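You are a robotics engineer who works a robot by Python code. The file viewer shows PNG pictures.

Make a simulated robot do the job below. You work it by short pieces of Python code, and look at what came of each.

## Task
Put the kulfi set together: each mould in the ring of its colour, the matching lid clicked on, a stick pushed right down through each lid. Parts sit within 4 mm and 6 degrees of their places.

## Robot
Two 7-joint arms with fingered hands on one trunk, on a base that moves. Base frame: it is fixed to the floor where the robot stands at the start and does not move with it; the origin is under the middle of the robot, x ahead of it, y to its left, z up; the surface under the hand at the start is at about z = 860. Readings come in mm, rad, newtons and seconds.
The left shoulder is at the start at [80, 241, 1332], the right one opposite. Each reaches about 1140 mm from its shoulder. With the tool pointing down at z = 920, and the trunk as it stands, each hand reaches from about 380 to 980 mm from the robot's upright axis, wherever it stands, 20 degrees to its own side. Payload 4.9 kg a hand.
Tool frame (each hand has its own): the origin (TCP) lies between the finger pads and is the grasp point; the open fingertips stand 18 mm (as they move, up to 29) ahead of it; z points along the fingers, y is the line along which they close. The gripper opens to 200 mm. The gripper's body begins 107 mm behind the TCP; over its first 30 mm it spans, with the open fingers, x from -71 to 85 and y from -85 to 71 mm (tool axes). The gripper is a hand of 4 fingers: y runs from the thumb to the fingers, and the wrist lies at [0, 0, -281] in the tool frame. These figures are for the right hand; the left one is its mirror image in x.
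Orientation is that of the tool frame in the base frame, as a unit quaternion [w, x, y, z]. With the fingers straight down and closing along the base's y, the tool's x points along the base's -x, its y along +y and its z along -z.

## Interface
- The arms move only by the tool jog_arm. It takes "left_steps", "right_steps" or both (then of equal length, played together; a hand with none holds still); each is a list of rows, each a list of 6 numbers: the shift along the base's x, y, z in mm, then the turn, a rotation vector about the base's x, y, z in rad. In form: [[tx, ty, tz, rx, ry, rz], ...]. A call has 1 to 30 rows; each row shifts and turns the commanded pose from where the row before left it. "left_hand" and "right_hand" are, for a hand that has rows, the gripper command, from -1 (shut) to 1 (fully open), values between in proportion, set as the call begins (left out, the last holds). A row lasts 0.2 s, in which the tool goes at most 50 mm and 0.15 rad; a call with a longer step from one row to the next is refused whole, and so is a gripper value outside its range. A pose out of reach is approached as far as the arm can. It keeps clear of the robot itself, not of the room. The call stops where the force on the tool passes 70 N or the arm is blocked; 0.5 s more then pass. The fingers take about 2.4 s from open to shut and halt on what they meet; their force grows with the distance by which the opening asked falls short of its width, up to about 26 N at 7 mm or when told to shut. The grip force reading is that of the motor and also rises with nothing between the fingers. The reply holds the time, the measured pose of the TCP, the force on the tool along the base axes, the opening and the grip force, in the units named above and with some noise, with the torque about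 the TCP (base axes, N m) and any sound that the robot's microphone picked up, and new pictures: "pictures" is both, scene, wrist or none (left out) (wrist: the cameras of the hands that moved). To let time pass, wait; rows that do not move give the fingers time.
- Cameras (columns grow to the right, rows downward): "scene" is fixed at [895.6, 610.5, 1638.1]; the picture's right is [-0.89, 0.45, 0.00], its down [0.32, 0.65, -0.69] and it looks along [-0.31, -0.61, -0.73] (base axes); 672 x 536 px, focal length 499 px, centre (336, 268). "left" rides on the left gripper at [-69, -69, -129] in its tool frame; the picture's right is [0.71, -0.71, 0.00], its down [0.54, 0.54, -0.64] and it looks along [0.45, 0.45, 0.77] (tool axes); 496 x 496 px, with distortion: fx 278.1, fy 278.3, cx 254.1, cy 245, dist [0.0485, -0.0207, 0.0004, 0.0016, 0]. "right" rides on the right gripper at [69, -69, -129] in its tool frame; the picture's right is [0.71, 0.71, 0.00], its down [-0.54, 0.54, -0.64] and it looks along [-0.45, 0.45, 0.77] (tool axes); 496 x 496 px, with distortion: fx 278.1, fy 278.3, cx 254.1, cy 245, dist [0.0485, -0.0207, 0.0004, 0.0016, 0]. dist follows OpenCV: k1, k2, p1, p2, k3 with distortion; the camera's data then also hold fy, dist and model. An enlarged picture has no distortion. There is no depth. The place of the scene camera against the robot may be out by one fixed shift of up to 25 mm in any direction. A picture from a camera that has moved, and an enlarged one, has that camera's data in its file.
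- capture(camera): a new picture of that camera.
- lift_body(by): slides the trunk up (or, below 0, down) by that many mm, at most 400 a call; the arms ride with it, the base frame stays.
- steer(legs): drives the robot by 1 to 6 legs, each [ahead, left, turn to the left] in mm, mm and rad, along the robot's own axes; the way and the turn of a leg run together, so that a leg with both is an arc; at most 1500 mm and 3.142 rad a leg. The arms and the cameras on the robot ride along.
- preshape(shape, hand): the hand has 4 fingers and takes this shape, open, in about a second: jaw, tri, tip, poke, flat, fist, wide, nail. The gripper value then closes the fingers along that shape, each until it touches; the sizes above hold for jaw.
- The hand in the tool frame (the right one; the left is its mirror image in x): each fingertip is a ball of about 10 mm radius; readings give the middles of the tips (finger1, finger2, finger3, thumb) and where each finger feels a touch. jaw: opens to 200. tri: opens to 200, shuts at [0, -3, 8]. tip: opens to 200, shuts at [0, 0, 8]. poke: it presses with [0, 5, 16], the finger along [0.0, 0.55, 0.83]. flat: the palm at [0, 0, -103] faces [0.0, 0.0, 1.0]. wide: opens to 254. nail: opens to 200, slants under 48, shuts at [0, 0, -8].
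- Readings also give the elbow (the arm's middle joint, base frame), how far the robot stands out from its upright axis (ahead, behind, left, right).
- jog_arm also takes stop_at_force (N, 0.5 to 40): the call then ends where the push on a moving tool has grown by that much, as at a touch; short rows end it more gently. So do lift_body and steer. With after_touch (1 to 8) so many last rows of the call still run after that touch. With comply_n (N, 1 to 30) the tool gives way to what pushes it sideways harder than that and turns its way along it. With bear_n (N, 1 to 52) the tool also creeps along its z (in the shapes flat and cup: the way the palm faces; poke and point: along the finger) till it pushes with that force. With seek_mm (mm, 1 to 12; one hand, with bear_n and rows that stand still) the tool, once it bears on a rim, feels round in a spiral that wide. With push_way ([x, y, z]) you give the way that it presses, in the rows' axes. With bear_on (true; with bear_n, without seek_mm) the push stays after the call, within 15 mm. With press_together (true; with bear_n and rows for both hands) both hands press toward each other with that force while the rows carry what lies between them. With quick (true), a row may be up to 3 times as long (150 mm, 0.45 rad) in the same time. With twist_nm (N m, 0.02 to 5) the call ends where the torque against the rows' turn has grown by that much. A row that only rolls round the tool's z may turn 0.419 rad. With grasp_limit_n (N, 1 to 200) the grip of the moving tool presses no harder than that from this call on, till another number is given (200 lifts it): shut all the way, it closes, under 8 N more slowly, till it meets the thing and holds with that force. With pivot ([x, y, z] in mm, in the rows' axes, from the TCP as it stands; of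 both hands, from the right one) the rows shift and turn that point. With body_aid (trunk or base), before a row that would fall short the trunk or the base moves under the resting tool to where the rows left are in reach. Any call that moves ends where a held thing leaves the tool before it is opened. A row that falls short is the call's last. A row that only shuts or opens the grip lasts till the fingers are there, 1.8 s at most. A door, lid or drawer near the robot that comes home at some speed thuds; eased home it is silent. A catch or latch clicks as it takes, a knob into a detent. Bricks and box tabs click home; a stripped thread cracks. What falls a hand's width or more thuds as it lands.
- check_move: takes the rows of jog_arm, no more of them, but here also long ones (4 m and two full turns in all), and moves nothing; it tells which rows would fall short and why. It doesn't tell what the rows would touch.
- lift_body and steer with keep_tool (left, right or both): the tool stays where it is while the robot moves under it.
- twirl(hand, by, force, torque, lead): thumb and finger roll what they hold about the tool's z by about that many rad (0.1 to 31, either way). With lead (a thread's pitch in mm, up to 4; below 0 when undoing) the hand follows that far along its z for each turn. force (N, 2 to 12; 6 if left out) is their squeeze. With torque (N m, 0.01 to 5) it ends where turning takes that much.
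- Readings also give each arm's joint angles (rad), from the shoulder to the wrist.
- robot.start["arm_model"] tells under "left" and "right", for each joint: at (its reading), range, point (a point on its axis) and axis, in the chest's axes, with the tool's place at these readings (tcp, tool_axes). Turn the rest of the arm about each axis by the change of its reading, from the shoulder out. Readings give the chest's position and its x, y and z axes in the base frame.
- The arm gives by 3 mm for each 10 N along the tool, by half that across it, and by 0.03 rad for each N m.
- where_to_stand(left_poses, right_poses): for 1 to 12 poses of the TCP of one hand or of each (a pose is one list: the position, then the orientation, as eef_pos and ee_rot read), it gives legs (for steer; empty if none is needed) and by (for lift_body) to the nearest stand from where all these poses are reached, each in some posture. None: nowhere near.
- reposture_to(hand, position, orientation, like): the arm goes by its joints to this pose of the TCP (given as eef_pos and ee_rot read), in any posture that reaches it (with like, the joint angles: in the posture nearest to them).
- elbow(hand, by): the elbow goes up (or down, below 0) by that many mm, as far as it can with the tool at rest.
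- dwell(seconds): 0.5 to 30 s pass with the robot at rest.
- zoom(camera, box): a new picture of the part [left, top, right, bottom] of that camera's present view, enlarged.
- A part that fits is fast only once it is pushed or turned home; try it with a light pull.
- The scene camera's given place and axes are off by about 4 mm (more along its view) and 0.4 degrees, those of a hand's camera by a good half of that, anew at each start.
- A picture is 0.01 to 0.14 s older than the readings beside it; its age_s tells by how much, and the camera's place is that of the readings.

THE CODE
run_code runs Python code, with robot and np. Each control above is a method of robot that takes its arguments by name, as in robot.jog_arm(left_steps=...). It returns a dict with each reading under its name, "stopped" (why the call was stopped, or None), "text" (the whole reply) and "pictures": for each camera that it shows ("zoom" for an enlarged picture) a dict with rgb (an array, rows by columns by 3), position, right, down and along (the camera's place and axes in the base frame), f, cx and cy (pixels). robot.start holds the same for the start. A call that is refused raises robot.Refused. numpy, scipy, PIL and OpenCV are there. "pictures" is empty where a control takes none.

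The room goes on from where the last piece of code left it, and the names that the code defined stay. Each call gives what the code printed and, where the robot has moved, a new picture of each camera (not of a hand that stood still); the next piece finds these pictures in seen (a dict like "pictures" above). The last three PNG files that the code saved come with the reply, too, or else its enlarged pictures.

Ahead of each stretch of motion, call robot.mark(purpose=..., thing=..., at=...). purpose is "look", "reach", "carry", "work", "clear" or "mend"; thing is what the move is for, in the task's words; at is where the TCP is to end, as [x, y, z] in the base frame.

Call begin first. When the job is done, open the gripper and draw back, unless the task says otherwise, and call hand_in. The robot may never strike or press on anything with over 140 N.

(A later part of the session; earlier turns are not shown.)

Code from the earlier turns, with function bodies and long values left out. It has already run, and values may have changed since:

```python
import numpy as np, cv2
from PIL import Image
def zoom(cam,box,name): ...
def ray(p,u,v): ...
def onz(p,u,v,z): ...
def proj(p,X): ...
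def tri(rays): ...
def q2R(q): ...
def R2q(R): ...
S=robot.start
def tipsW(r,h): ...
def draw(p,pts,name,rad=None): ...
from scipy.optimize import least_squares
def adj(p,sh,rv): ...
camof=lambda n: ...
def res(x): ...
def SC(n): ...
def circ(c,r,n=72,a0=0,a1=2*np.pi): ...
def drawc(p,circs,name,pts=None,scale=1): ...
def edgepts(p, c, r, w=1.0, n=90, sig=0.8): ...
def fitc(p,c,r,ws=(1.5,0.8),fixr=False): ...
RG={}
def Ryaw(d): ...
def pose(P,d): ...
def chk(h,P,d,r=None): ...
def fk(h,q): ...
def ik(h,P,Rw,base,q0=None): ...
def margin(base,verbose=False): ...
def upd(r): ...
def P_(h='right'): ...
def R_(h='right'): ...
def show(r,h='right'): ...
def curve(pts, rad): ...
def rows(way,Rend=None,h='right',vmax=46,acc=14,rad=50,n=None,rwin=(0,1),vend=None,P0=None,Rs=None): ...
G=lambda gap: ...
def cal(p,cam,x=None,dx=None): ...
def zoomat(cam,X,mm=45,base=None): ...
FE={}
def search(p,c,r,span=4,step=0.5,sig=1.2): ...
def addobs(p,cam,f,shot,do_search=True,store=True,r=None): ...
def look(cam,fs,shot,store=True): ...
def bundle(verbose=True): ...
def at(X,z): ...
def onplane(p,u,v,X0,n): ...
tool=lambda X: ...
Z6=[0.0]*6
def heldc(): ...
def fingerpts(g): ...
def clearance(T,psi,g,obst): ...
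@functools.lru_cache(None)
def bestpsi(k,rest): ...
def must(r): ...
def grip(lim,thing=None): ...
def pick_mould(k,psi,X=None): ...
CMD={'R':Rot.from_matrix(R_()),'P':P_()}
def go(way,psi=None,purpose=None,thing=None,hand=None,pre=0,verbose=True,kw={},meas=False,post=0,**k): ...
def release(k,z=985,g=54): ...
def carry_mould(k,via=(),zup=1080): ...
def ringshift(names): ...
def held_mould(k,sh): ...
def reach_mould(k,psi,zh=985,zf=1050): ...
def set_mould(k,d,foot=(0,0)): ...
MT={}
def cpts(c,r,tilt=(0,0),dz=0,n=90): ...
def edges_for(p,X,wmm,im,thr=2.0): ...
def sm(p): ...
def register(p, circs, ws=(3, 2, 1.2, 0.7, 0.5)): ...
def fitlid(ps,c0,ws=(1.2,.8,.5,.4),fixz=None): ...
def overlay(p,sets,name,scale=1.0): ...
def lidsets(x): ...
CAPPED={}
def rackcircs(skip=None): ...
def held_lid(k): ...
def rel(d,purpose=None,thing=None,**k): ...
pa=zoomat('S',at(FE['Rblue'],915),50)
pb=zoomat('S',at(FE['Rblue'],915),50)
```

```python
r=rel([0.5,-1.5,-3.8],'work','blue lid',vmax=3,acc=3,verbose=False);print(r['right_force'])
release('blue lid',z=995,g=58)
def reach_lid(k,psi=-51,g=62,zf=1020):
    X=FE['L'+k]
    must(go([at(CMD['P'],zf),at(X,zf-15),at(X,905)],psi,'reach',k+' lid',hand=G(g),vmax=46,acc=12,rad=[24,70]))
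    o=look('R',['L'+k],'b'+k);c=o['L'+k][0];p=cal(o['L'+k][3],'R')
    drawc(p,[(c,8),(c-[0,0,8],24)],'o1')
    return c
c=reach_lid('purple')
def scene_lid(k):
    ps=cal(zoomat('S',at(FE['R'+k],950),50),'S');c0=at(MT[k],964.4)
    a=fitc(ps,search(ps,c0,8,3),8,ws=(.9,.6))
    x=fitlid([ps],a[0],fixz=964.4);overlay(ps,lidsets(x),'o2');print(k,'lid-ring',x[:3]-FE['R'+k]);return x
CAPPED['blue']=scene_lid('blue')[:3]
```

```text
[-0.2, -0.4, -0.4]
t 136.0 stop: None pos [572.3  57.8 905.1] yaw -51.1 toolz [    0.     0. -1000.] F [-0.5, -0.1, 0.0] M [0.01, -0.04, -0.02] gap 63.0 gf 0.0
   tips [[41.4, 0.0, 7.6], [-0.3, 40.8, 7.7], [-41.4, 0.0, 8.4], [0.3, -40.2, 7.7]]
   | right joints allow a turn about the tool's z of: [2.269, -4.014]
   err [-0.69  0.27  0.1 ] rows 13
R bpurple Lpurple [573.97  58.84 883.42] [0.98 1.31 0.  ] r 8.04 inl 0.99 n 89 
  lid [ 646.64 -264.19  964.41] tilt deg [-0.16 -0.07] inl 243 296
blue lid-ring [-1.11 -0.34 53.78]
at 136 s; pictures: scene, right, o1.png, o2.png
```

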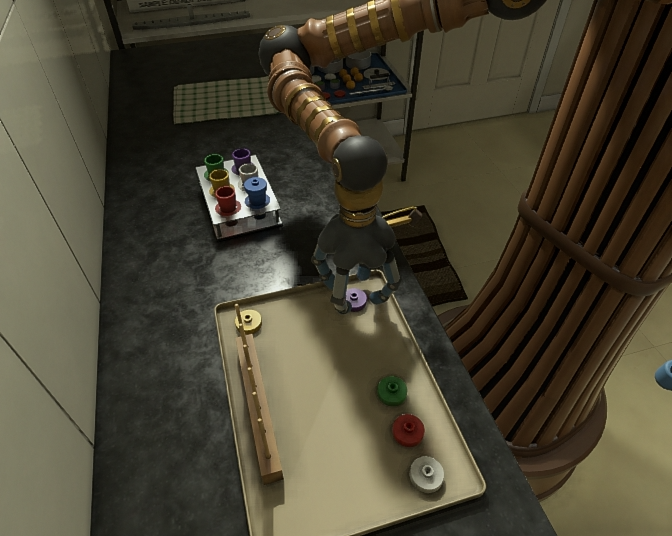

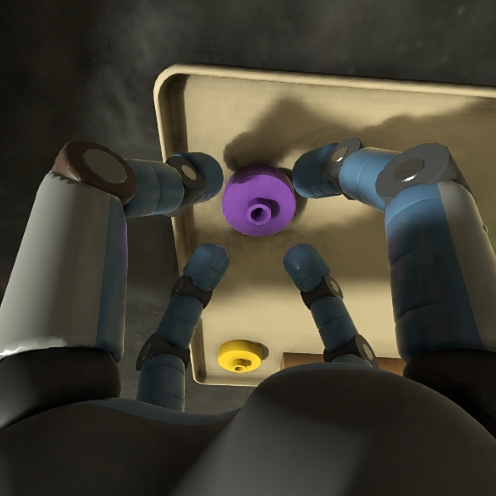

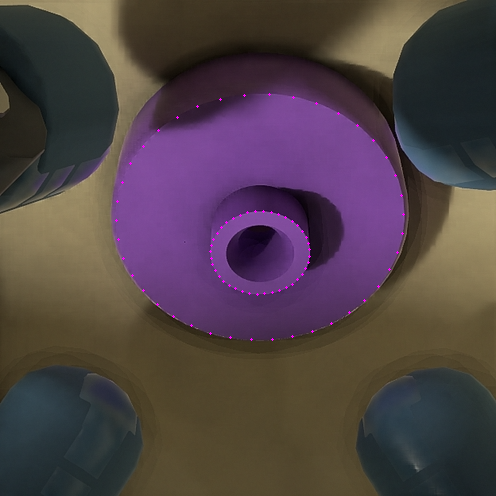

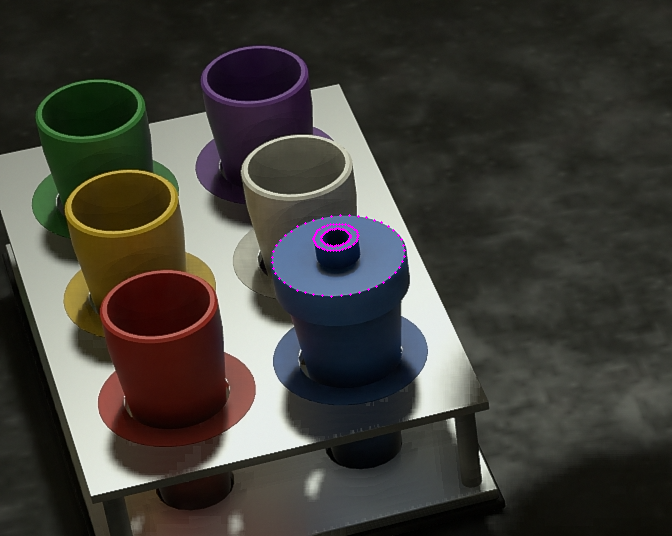

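```python
def register1(p,circs,x,ws,im):
    Xs=[cpts(c,r) for c,r in circs]
    for w in ws:
        q=adj(p,x[:3],x[3:]/1000);E=[edges_for(q,X,w,im) for X in Xs]
        XX=np.vstack([X[i] for X,(i,e,n,sc) in zip(Xs,E)]);ee=np.vstack([e[1] for e in E]);nn=np.vstack([e[2]/e[3] for e in E])
        def f(x):
            q=adj(p,x[:3],x[3:]/1000)
            return np.r_[((proj(q,XX)-ee)*nn).sum(1)/0.15,x[:3]/1.0,x[3:]/1.2]
        def rho(z):
            n=len(z)-6;r=np.empty((3,len(z)));t=1+z
            r[0]=np.log(t);r[1]=1/t;r[2]=-1/t**2
            r[0,n:]=z[n:];r[1,n:]=1;r[2,n:]=0;return r
        x=least_squares(f,x,loss=rho,f_scale=max(1,w*1.5)).x
    r=f(x)[:-6];return int((abs(r)<1.3).sum()),len(r),x
def register(p,circs):
    im=sm(p)
    out=[register1(p,circs,np.array([a,b,c,0,0,0.]),(1.3,.8,.5),im) for a in(-1.2,1.2) for b in(-2,-.7,.8) for c in (-.6,.6)]
    n,m,x=max(out,key=lambda o:o[0]);print('  reg',x,'inl',n,m);return x
def tcp_cam(p):
    Rc=np.stack([p['right'],p['down'],p['along']],1)
    Rn=np.stack([S['pictures']['right'][k] for k in('right','down','along')],1)
    C=np.array([[0.7071,0.7071,0],[-0.5417,0.5417,-0.6428],[-0.4545,0.4545,0.7660]]).T
    Rt=Rc@C.T
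    return p['position']-Rt@np.array([69.3,-69.3,-129.]),Rt
def pick_lid(k,c,lim=16):
    p=robot.capture(camera='right')['pictures']['right'];Tc,_=tcp_cam(p)
    d=(c-Tc)[:2];print('tcp_cam',Tc,'read',P_(),'d',d)
    t=CMD['P']+[d[0],d[1],0]
    r=go([at(t,CMD['P'][2]-8),at(t,878)],None,'reach',k+' lid',vmax=5,acc=5,vend=2,rad=5,kw=dict(stop_at_force=2))
    assert r['stopped'] and 880.5<P_()[2]<886,P_()
    r=upd(robot.jog_arm(right_steps=[[0,0,0.3,0,0,0],Z6],right_hand=-1,grasp_limit_n=lim));show(r)
    assert 40<r['right_finger_gap']<52
def carry_lid(k,zup=1015,via=()):
    t=MT[k]-Ryaw(-51)@heldc()+[0.5,1.3,0]
    must(go([at(CMD['P'],zup)]+list(via)+[at(t,1015),at(t,981)],-51,'carry',k+' lid',vmax=46,acc=8,vend=9,rad=[60]+[60]*len(via)+[20],rwin=(.15,.85)))
pick_lid('purple',c)
carry_lid('purple')
x=held_lid('purple')
```

```text
tcp_cam [572.41  58.3  905.26] read [572.3  57.8 905.1] d [1.57 0.54]
t 137.9 stop: stopped in row 7 (right hand): the force on the tool changed by as much as was asked; the commanded pose now lies on the row's line, as far along as the tool got pos [574.7  57.9 882.8] yaw -51.1 toolz [    0.     0. -1000.] F [-0.3, 0.4, 0.5] M [0.0, -0.02, 0.01] gap 63.7 gf 0.1
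   tips [[41.4, 0.0, 7.6], [-0.2, 39.6, 8.3], [-41.4, 0.0, 8.4], [0.3, -40.2, 7.7]]
   | right joints allow a turn about the tool's z of: [2.269, -4.014]
   | stopped in row 7 (right hand): the force on the tool changed by as much as was asked; the commanded pose now lies on the row's line, as far along as the tool got
   err [ 0.31 -0.23  4.8 ] rows 7
t 139.5 stop: None pos [574.5  57.9 882.9] yaw -51.1 toolz [    0.     0. -1000.] F [0.6, 0.3, -0.1] M [-0.01, 0.01, 0.0] gap 47.9 gf 16.6
   tips [[32.2, -1.1, 6.7], [-0.3, 31.5, 6.8], [-30.3, -0.2, 6.6], [0.2, -30.8, 7.7]]
   | right_touch: [[25.6, 0.2, 7.5], [1.5, 24.4, 8.4], [-23.7, 1.6, 8.0], [0.4, -24.7, 7.2]]
   | right joints allow a turn about the tool's z of: [2.269, -4.014]
t 144.0 stop: None pos [ 634.9 -394.9  983. ] yaw -51.1 toolz [    0.     0. -1000.] F [0.1, 0.0, -0.1] M [0.02, 0.0, 0.0] gap 47.8 gf 16.2
   tips [[32.2, -1.1, 6.7], [-0.3, 31.5, 6.8], [-30.3, -0.2, 6.6], [0.2, -30.8, 7.7]]
   | right_touch: [[25.6, -0.7, 7.2], [1.1, 26.1, 8.5], [-24.4, 0.8, 8.5], [0.3, -23.8, 7.6]]
   | right joints allow a turn about the tool's z of: [3.316, -2.793]
   err [-0.05 -0.3   2.  ] rows 18
  reg [ 1.43 -1.65 -1.08  1.48 -2.76 -0.76] inl 249 407
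  collar [ 634.27 -394.63  982.69] [ 0.03 -0.03  0.03]
  lid [ 634.31 -394.59  982.66] tilt deg [-0.52  0.21] inl 321 479
  mould-lid [ -0.19  -0.35 -30.36] in tool [ 0.61 -0.27  0.34]
at 144 s; pictures: scene, right, o1.png, o2.png, o3.png
```

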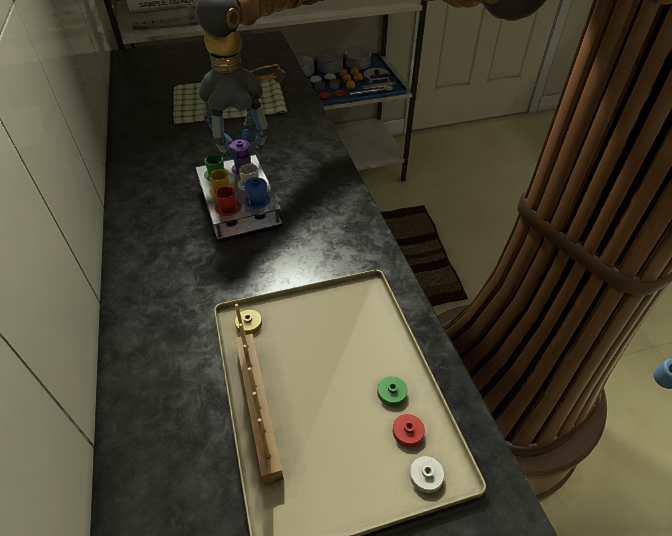

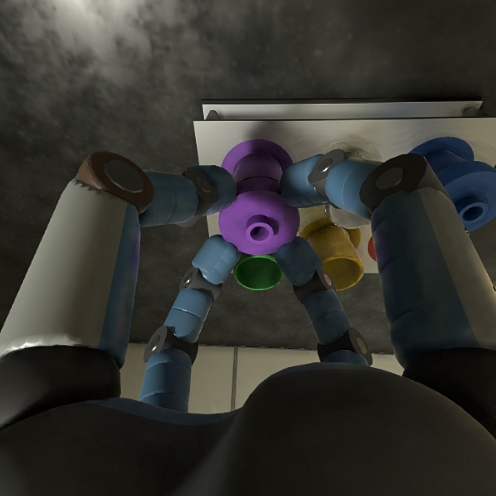

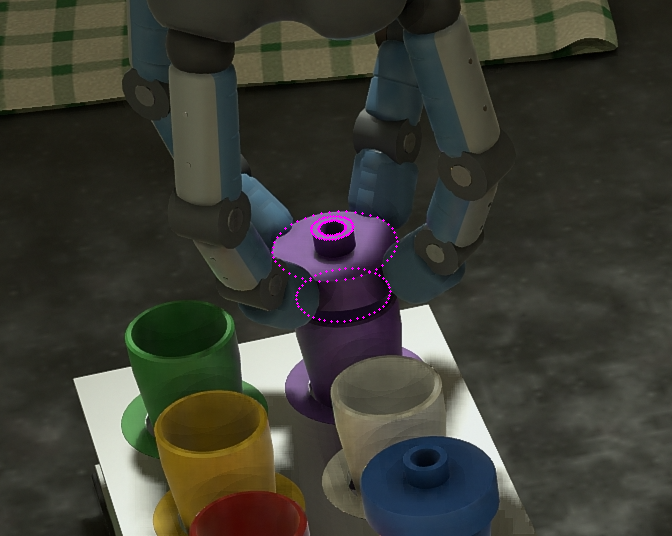

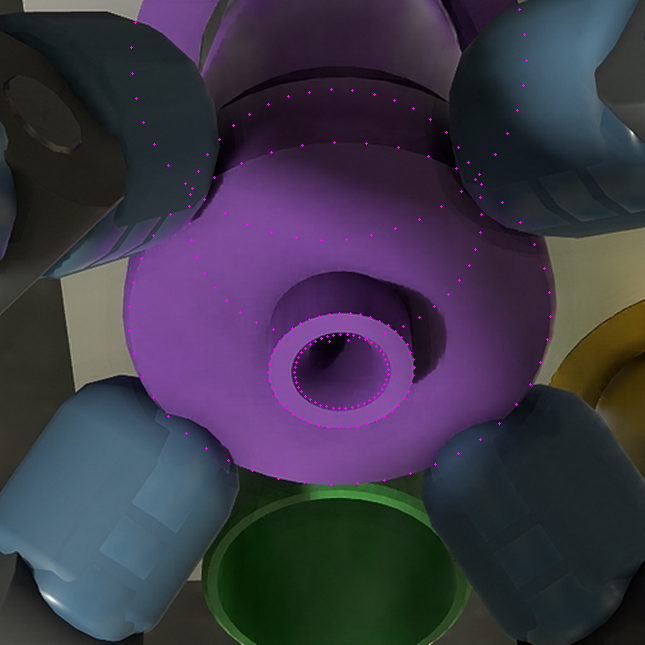

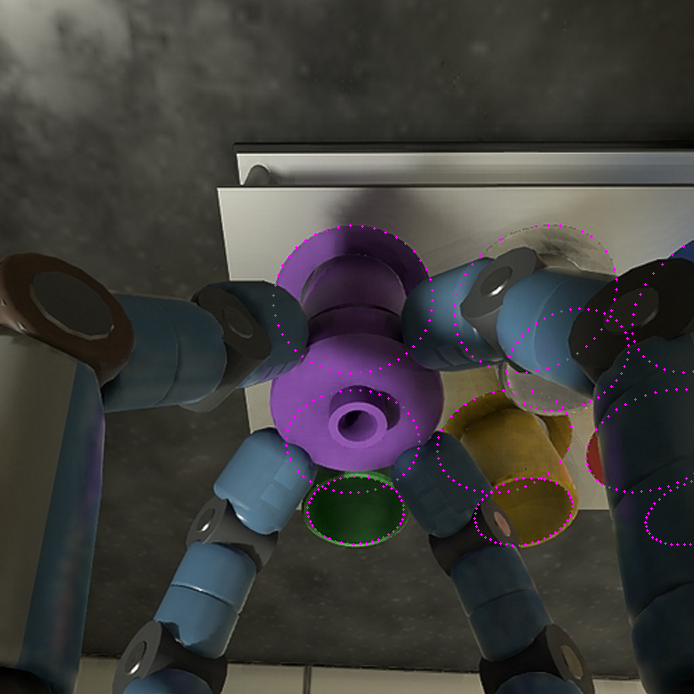

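```python
def press_lid(k,x):
    d=MT[k]-x[:3];depth=x[2]-964.3+8.5
    assert np.hypot(d[0],d[1])<4
    P0=CMD['P'].copy();t=P0+[d[0],d[1],0]
    r=go([t-[0,0,4],t-[0,0,depth]],None,'work',k+' lid',vmax=3.5,acc=3,rad=2,kw=dict(stop_at_force=26))
    if not r['stopped']: CMD['P']=t-[0,0,depth]
    x=held_lid(k)
    return r,x
r,x=press_lid('purple',x)
```

```text
t 146.3 stop: None pos [ 634.1 -394.5  963.5] yaw -51.1 toolz [   6.36   -5.26 -999.97] F [1.3, 0.8, 18.3] M [0.03, -0.04, -0.05] gap 48.2 gf 16.2
   tips [[31.6, -0.4, 7.0], [-0.3, 31.5, 6.8], [-30.3, -0.2, 6.6], [0.2, -30.8, 7.7]]
   | right_touch: [[26.0, -1.3, 8.1], [0.7, 25.2, 7.6], [-23.1, 1.2, 7.3], [-0.8, -23.9, 8.4]]
   | right joints allow a turn about the tool's z of: [3.316, -2.793]
   | heard: snap
   err [-0.65  0.53  8.86] rows 9
  reg [-0.5  -1.74 -1.14  1.35 -1.47 -0.3 ] inl 250 405
  collar [ 633.93 -395.11  964.27] [ 0.01 -0.01  0.01]
  lid [ 633.96 -395.09  964.2 ] tilt deg [ 0.14 -0.04] inl 332 478
  mould-lid [  0.16   0.15 -11.9 ] in tool [-0.38 -0.48 -0.69]
at 146 s; pictures: scene, right, o1.png, o2.png, o3.png
```

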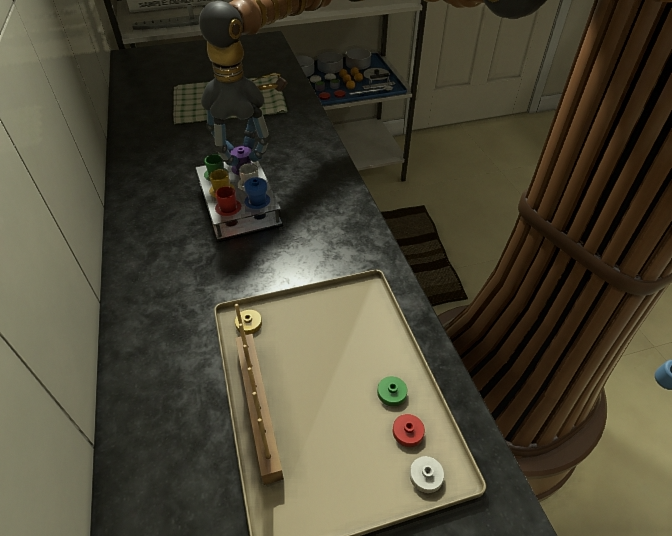

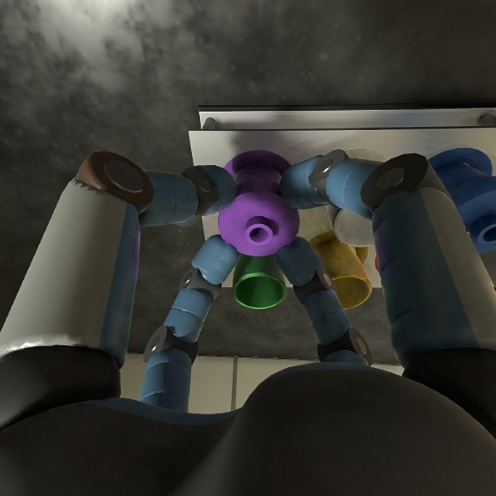

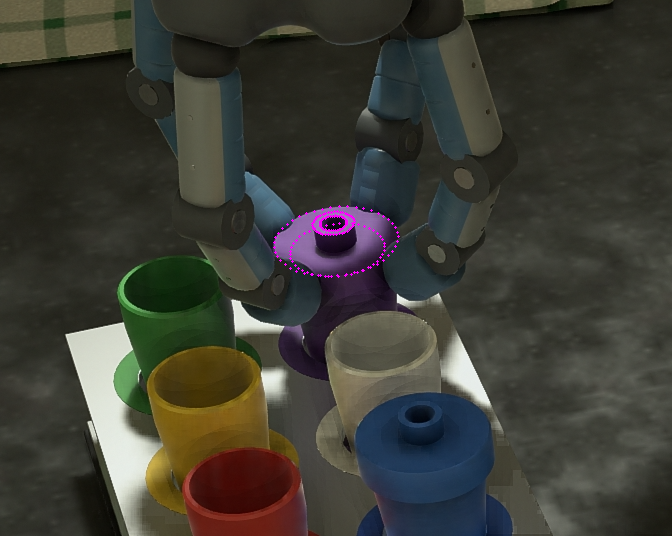

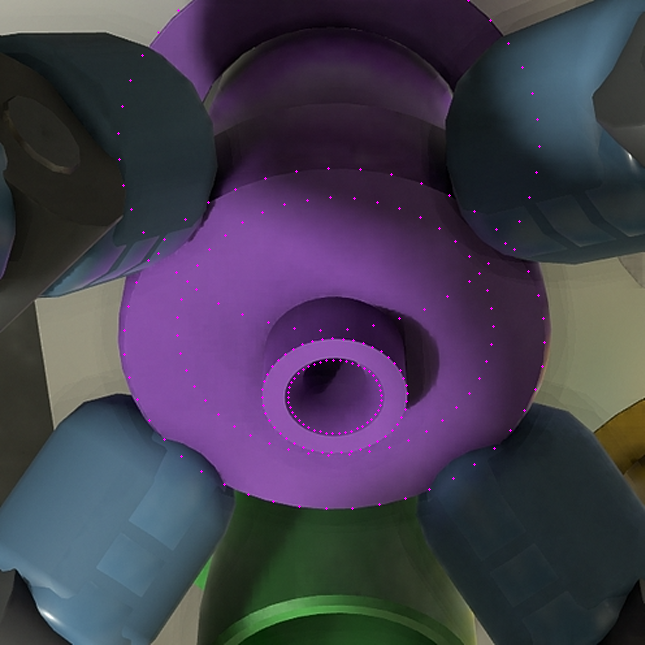

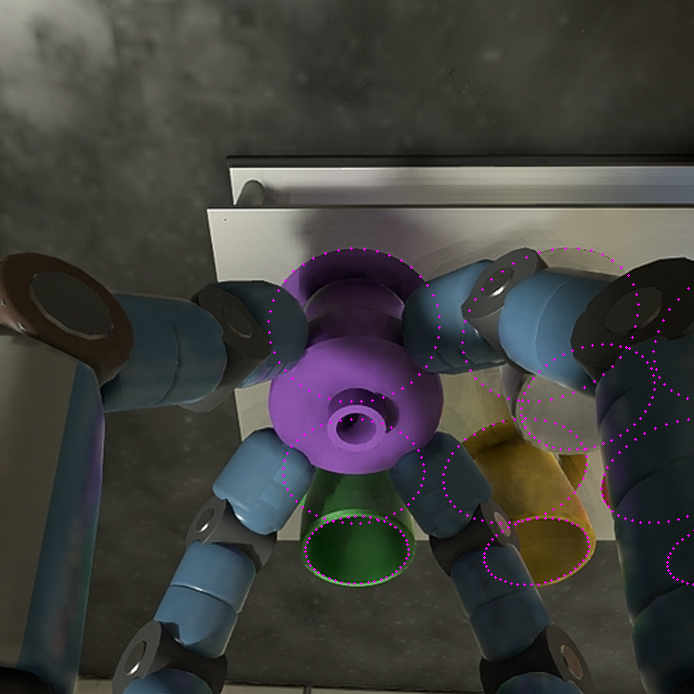

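```python
def release_lid(k):
    r=rel([0,0,7.5],'clear',k+' lid',vmax=5,acc=5,verbose=False);print('unloaded',r['right_force'])
    release(k+' lid',z=995,g=58)
release_lid('purple')
c=reach_lid('green')
CAPPED['purple']=scene_lid('purple')[:3]
pick_lid('green',c)
carry_lid('green')
x=held_lid('green')
```

```text
unloaded [-0.3, 0.4, 2.0]
t 154.9 stop: None pos [608.2 261.  906.2] yaw -50.9 toolz [   -0.86    -1.81 -1000.  ] F [0.2, 0.0, -0.3] M [0.01, 0.04, -0.02] gap 61.5 gf 0.1
   tips [[41.6, -0.2, 8.3], [-0.9, 41.3, 8.9], [-40.7, 0.2, 8.1], [-0.4, -41.4, 7.8]]
   | right joints allow a turn about the tool's z of: [2.269, -4.014]
   err [-0.73 -0.46  1.2 ] rows 20
R bgreen Lgreen [609.43 263.08 883.42] [0.5  1.62 0.  ] r 7.98 inl 0.98 n 89 
  lid [ 634.01 -394.83  964.41] tilt deg [-0.22  0.01] inl 248 297
purple lid-ring [-0.21  0.63 53.78]
tcp_cam [610.6  263.45 905.71] read [608.2 261.  906.2] d [-1.17 -0.37]
t 156.7 stop: stopped in row 7 (right hand): the force on the tool changed by as much as was asked; the commanded pose now lies on the row's line, as far along as the tool got pos [608.8 260.4 883. ] yaw -50.9 toolz [   -0.86    -1.81 -1000.  ] F [-1.1, -0.3, 0.2] M [-0.02, 0.01, 0.03] gap 61.7 gf 0.1
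   tips [[41.6, -0.2, 8.3], [-0.9, 41.3, 8.9], [-40.7, 0.2, 8.1], [-0.4, -41.4, 7.8]]
   | right joints allow a turn about the tool's z of: [2.269, -4.014]
   | stopped in row 7 (right hand): the force on the tool changed by as much as was asked; the commanded pose now lies on the row's line, as far along as the tool got
   err [ 1.22 -0.57  5.  ] rows 7
t 158.1 stop: None pos [608.9 260.4 884.1] yaw -50.9 toolz [   -0.86    -1.81 -1000.  ] F [0.1, 0.4, 0.2] M [-0.01, 0.05, -0.02] gap 43.2 gf 15.8
   tips [[31.0, 0.0, 8.1], [0.3, 32.3, 8.6], [-30.3, 0.6, 7.8], [0.2, -29.1, 7.9]]
   | right_touch: [[24.0, -0.8, 8.8], [2.0, 24.7, 8.7], [-24.5, 1.3, 7.7], [-0.2, -22.6, 9.1]]
   | right joints allow a turn about the tool's z of: [2.269, -4.014]
t 163.5 stop: None pos [ 698.  -400.2  982.4] yaw -50.9 toolz [    0.     0. -1000.] F [-0.5, 0.2, -0.4] M [0.0, 0.01, -0.01] gap 43.3 gf 15.5
   tips [[29.6, 0.3, 8.1], [0.5, 31.2, 7.2], [-30.9, -0.3, 6.9], [0.2, -29.1, 7.9]]
   | right_touch: [[24.5, -1.0, 9.2], [1.2, 24.1, 9.2], [-24.2, -0.2, 8.4], [-0.3, -22.7, 8.5]]
   | right joints allow a turn about the tool's z of: [3.316, -2.793]
   err [-0.45  0.95  1.4 ] rows 23
  reg [-0.09 -1.42  1.08 -0.57 -1.32  0.58] inl 343 479
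  collar [ 697.85 -401.16  982.04] [-0.  0. -0.]
  lid [ 697.9  -401.14  982.01] tilt deg [-0.44 -0.16] inl 306 462
  mould-lid [  1.08  -0.02 -29.71] in tool [-0.67 -0.67  0.39]
at 164 s; pictures: scene, right, o1.png, o2.png, o3.png
```

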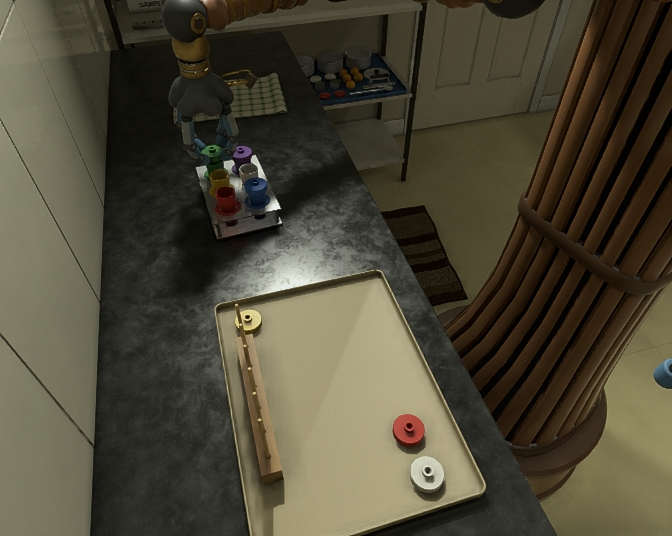

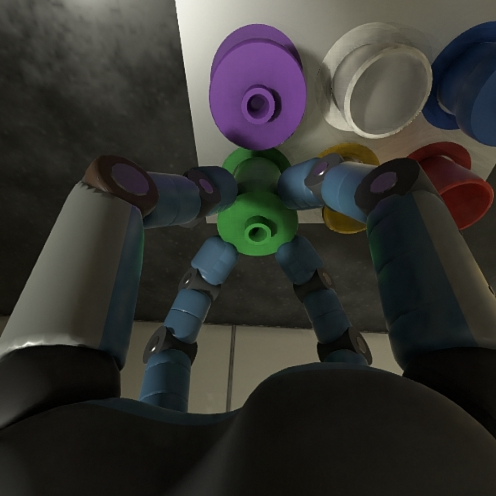

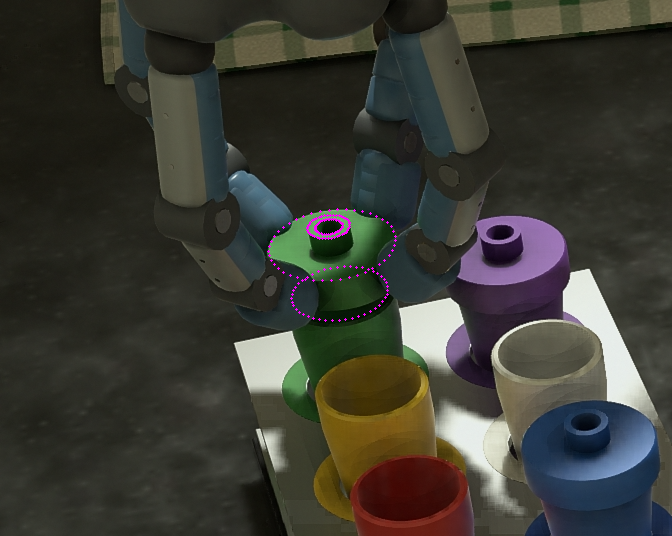

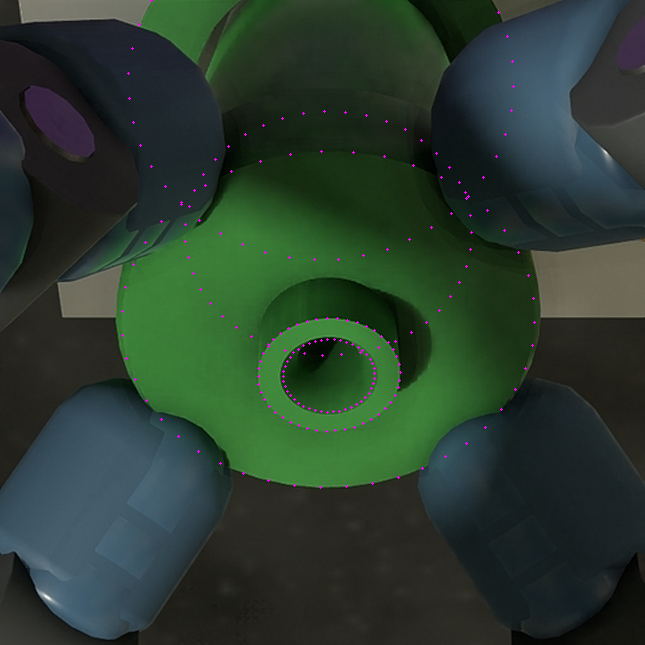

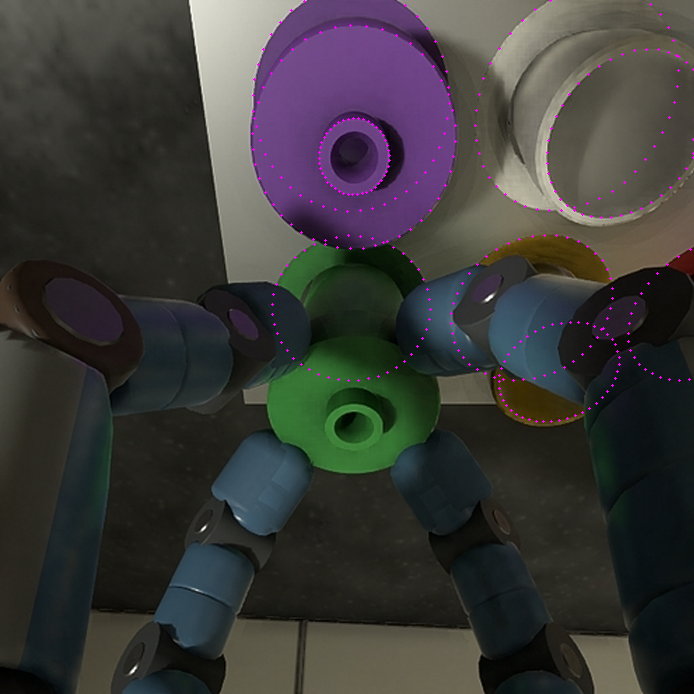

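```python
r,x=press_lid('green',x)
p=cal(zoomat('S',FE['Lyellow'],75),'S');PY=p;overlay(p,[cpts(FE['Lyellow']-[0,0,8],24),cpts(at(FE['Lyellow'],862),50)],'o2')
p=cal(zoomat('S',FE['Lwhite'],85),'S');PW=p;overlay(p,[cpts(FE['Lwhite']-[0,0,8],24),cpts(at(FE['Lwhite'],862),50)],'o3')
```

```text
t 165.7 stop: None pos [ 700.1 -399.9  963.4] yaw -50.9 toolz [   2.75   -3.52 -999.99] F [-1.3, -0.1, 16.3] M [0.05, 0.05, 0.0] gap 43.8 gf 16.3
   tips [[30.3, -0.2, 6.5], [-0.3, 30.8, 7.5], [-30.9, -0.3, 6.9], [0.2, -29.1, 7.9]]
   | right_touch: [[23.5, -0.6, 9.3], [1.3, 25.6, 9.0], [-24.6, -0.9, 7.7], [0.4, -22.9, 8.4]]
   | right joints allow a turn about the tool's z of: [3.316, -2.793]
   | heard: snap
   err [0.68 1.03 8.26] rows 9
  reg [-0.59 -2.3  -0.29 -1.17 -0.93  0.07] inl 320 446
  collar [ 699.72 -401.54  964.26] [-0.02  0.02 -0.02]
  lid [ 699.72 -401.51  964.24] tilt deg [0.29 0.34] inl 305 480
  mould-lid [ -0.74   0.34 -11.94] in tool [-1.01 -1.31 -0.84]
at 166 s; pictures: scene, right, o1.png, o2.png, o3.png
```

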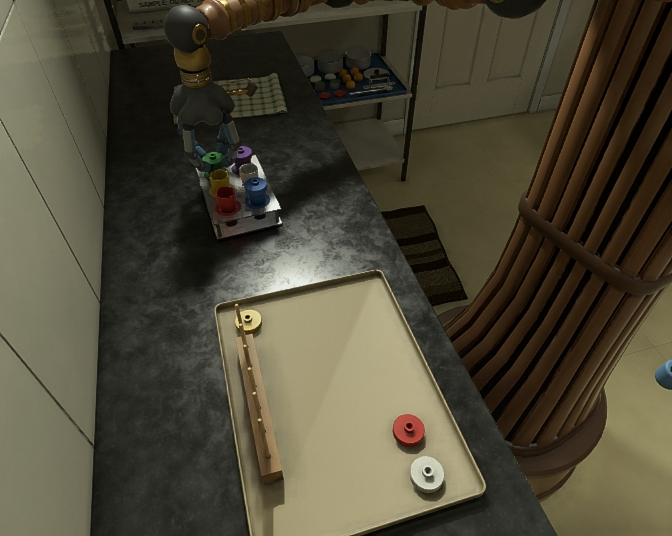

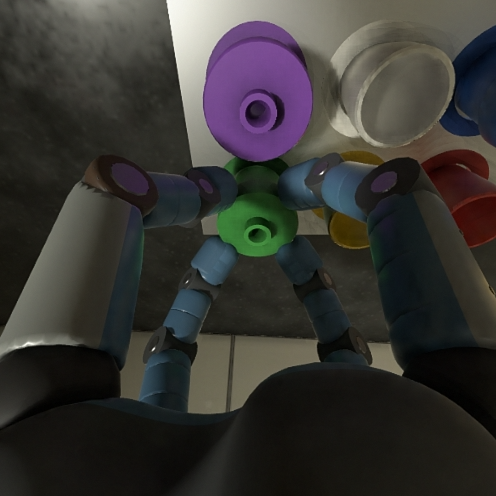

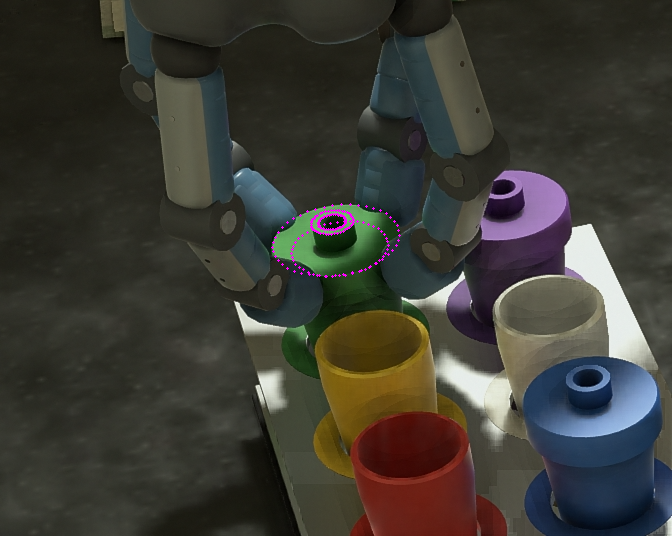

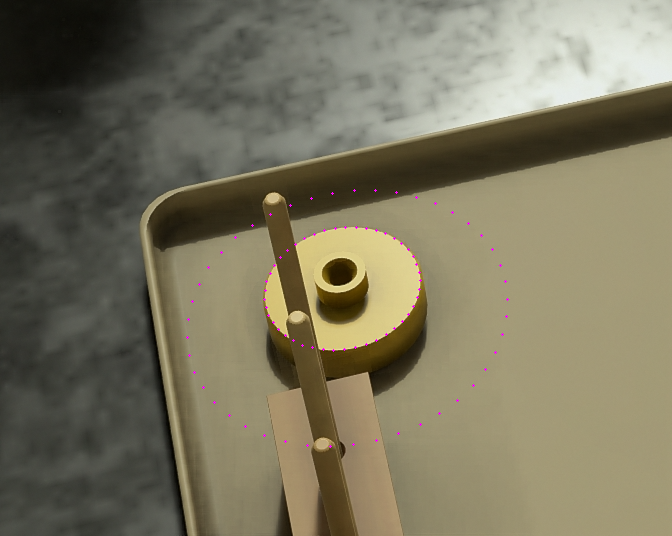

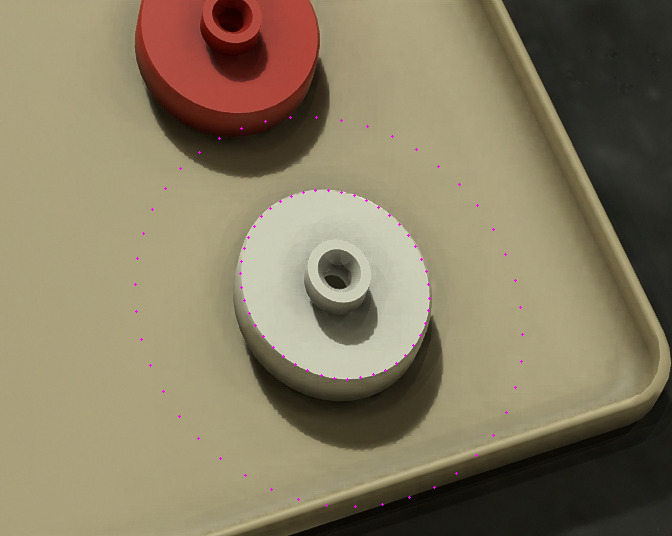

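```python
def remeasure():
    p=cal(zoomat('S',[675,-330,940],95),'S')
    for k in RG:
        if k in CAPPED: continue
        out=fitc(p,MT[k],18.35,ws=(.9,.6));print(k,out[0]-MT[k],out[1:])
        if out[2]>0.7 and out[3]>50 and abs(out[1]-18.38)<0.15: MT[k]=out[0]
release_lid('green')
c=reach_lid('red',psi=-55)
CAPPED['green']=scene_lid('green')[:3];remeasure()
pick_lid('red',c)
carry_lid('red')
x=held_lid('red')
```

```text
unloaded [-1.4, 0.8, 2.2]
t 174.2 stop: None pos [620.8 332.7 905.6] yaw -55.3 toolz [  -4.55   -4.39 -999.98] F [-0.1, -0.1, 0.2] M [0.0, -0.04, 0.02] gap 64.2 gf 0.1
   tips [[41.0, -0.1, 7.8], [-0.7, 41.0, 8.2], [-39.9, 0.3, 8.3], [0.0, -41.7, 7.6]]
   | right joints allow a turn about the tool's z of: [2.269, -4.014]
   err [-0.96  0.35  0.6 ] rows 22
R bred Lred [621.7  333.19 883.42] [-0.07  0.84  0.  ] r 8.00 inl 0.98 n 90 
  lid [ 700.86 -398.82  964.4 ] tilt deg [-0.19  1.44] inl 77 166
green lid-ring [ 0.8   3.37 53.77]
white [-0.02  0.02  0.  ] (np.float64(18.40854708504845), np.float64(0.9111111111111111), 90)
red [-0.02  0.    0.  ] (np.float64(18.38640519016544), np.float64(0.9775280898876404), 89)
yellow [-0.    0.02  0.  ] (np.float64(18.389318681422147), np.float64(0.9550561797752809), 89)
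tcp_cam [619.44 333.99 904.99] read [620.8 332.7 905.6] d [ 2.26 -0.81]
t 176.0 stop: stopped in row 7 (right hand): the force on the tool changed by as much as was asked; the commanded pose now lies on the row's line, as far along as the tool got pos [622.9 331.1 884.8] yaw -55.2 toolz [  -3.63   -2.62 -999.99] F [0.0, -1.0, 2.3] M [0.07, -0.02, 0.01] gap 63.4 gf 0.0
   tips [[41.0, -0.1, 7.8], [-0.1, 40.7, 7.3], [-39.9, 0.3, 8.3], [0.0, -41.7, 7.6]]
   | right_touch: [[39.1, 4.5, 20.0], [-2.3, 39.2, 19.6], -, -]
   | right joints allow a turn about the tool's z of: [2.269, -4.014]
   | stopped in row 7 (right hand): the force on the tool changed by as much as was asked; the commanded pose now lies on the row's line, as far along as the tool got
   err [-0.88 -0.53  6.8 ] rows 7
t 177.1 stop: None pos [622.9 332.8 884.5] yaw -55.2 toolz [  -3.63   -2.62 -999.99] F [-0.4, 0.0, 1.3] M [0.04, 0.01, 0.0] gap 43.4 gf 15.9
   tips [[31.5, 0.1, 7.3], [0.2, 32.5, 8.5], [-31.8, -0.4, 7.6], [-0.5, -30.9, 8.7]]
   | right_touch: [[24.5, 0.2, 9.9], [-0.5, 25.2, 9.5], [-24.4, -0.2, 9.2], [-0.4, -24.0, 8.4]]
   | right joints allow a turn about the tool's z of: [2.269, -4.014]
t 182.0 stop: None pos [ 713.9 -269.7  980.3] yaw -51.1 toolz [   1.73    3.61 -999.99] F [-0.6, -0.2, -0.4] M [0.0, -0.02, 0.02] gap 43.5 gf 16.2
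   tips [[29.1, 0.4, 7.5], [0.2, 30.4, 8.5], [-30.6, -0.5, 7.4], [-0.8, -30.0, 8.7]]
   | right_touch: [[24.5, -0.8, 8.8], [-0.3, 25.1, 9.2], [-24.1, 0.1, 8.2], [-0.3, -23.0, 8.1]]
   | right joints allow a turn about the tool's z of: [2.967, -2.967]
   err [ 0.92  0.82 -0.7 ] rows 22
  reg [ 0.1  -1.29  0.06 -0.12 -0.57  0.98] inl 298 459
  collar [ 714.13 -271.07  980.53] [ 0.07 -0.06  0.06]
  lid [ 714.2  -271.02  980.46] tilt deg [-0.11 -0.38] inl 312 458
  mould-lid [ -1.    -0.41 -28.16] in tool [-1.21 -0.59 -0.17]
at 182 s; pictures: scene, right, o1.png, o2.png, o3.png
```

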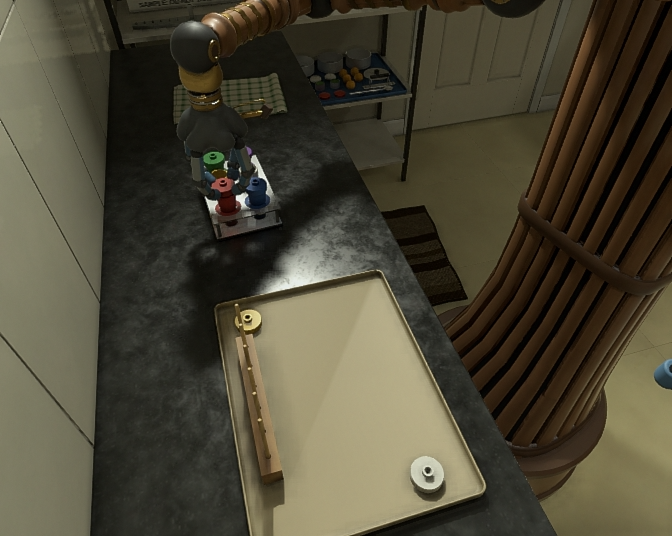

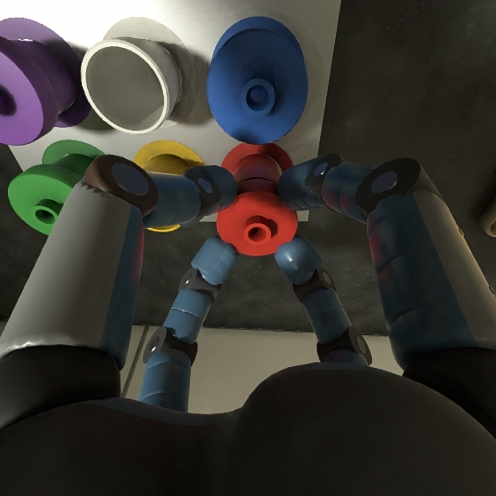

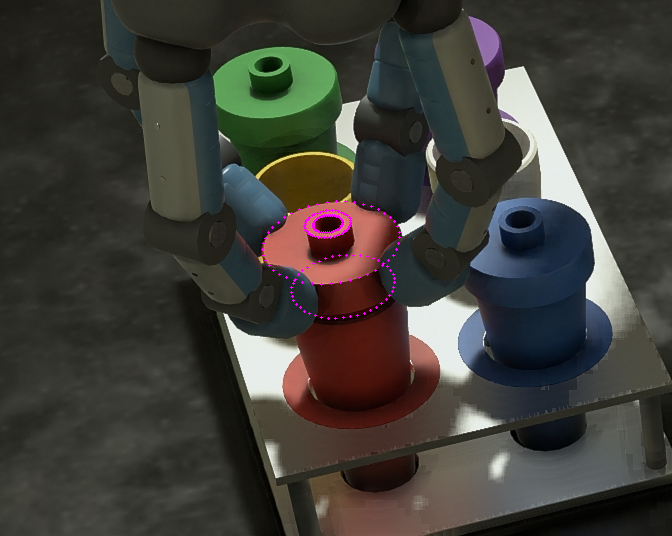

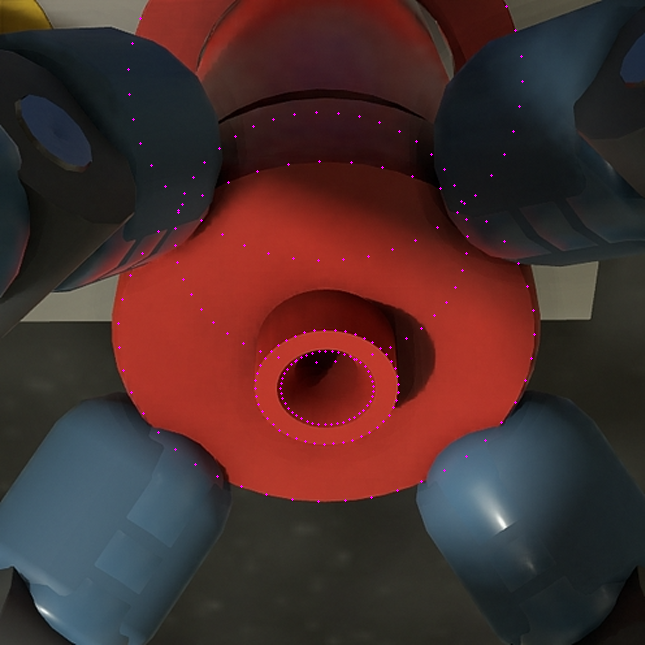

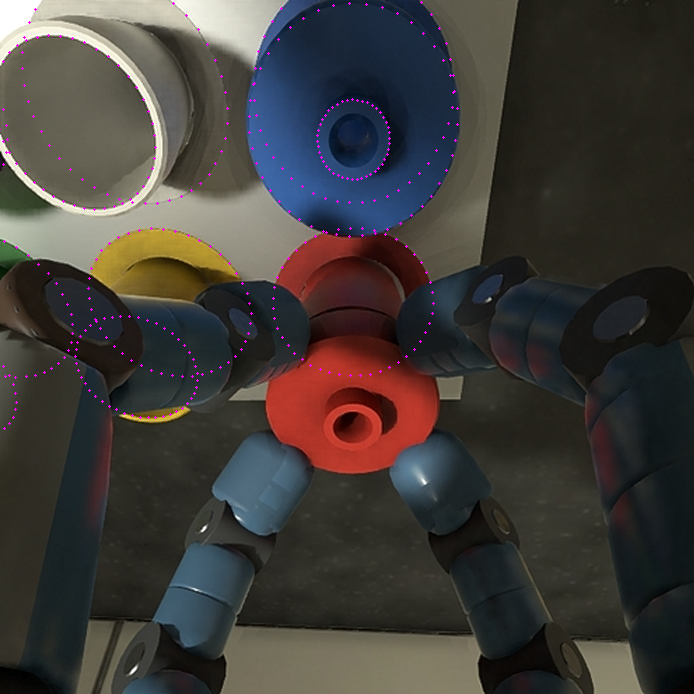

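```python
def scene_lid(k,c0=None):
    ps=cal(zoomat('S',at(FE['R'+k],950),50),'S');c0=at(MT[k] if c0 is None else c0,964.3)
    import io,contextlib
    best=None
    for dx in(-1,0,1):
        for dy in (-1.5,0,1.5):
            buf=io.StringIO()
            with contextlib.redirect_stdout(buf): x=fitlid([ps],c0+[dx,dy,0],fixz=964.3)
            n=int(buf.getvalue().split('inl')[1].split()[0])
            if best is None or n>best[0]: best=(n,x)
    n,x=best;overlay(ps,lidsets(x),'o2');print(k,'inl',n,'lid-ring',x[:3]-FE['R'+k],'tilt',np.degrees(x[3:]));return x
CAPPED['green']=scene_lid('green')[:3]
r,x=press_lid('red',x)
```

```text
green inl 234 lid-ring [-1.02  0.98 53.68] tilt [-0.21  0.11]
t 184.0 stop: None pos [ 711.8 -269.5  963.5] yaw -51.1 toolz [   8.08   -1.65 -999.97] F [0.9, 0.6, 18.4] M [0.0, -0.04, 0.01] gap 43.6 gf 16.6
   tips [[29.6, -1.1, 6.7], [-0.5, 31.3, 7.3], [-30.6, -0.5, 7.4], [-0.8, -30.0, 8.7]]
   | right_touch: [[24.6, -0.8, 8.0], [-0.5, 24.3, 8.8], [-25.5, -0.2, 9.3], [-0.6, -24.2, 8.2]]
   | right joints allow a turn about the tool's z of: [3.142, -2.967]
   | heard: snap
   err [-0.4   1.22  7.34] rows 8
  reg [ 1.02 -1.25 -0.55 -0.75 -2.03  0.09] inl 290 432
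  collar [ 712.66 -271.91  964.25] [ 0.01 -0.01  0.01]
  lid [ 712.73 -271.87  964.18] tilt deg [ 0.1  -0.36] inl 323 479
  mould-lid [  0.47   0.44 -11.88] in tool [-2.43 -0.76 -0.67]
at 184 s; pictures: scene, right, o1.png, o2.png, o3.png
```

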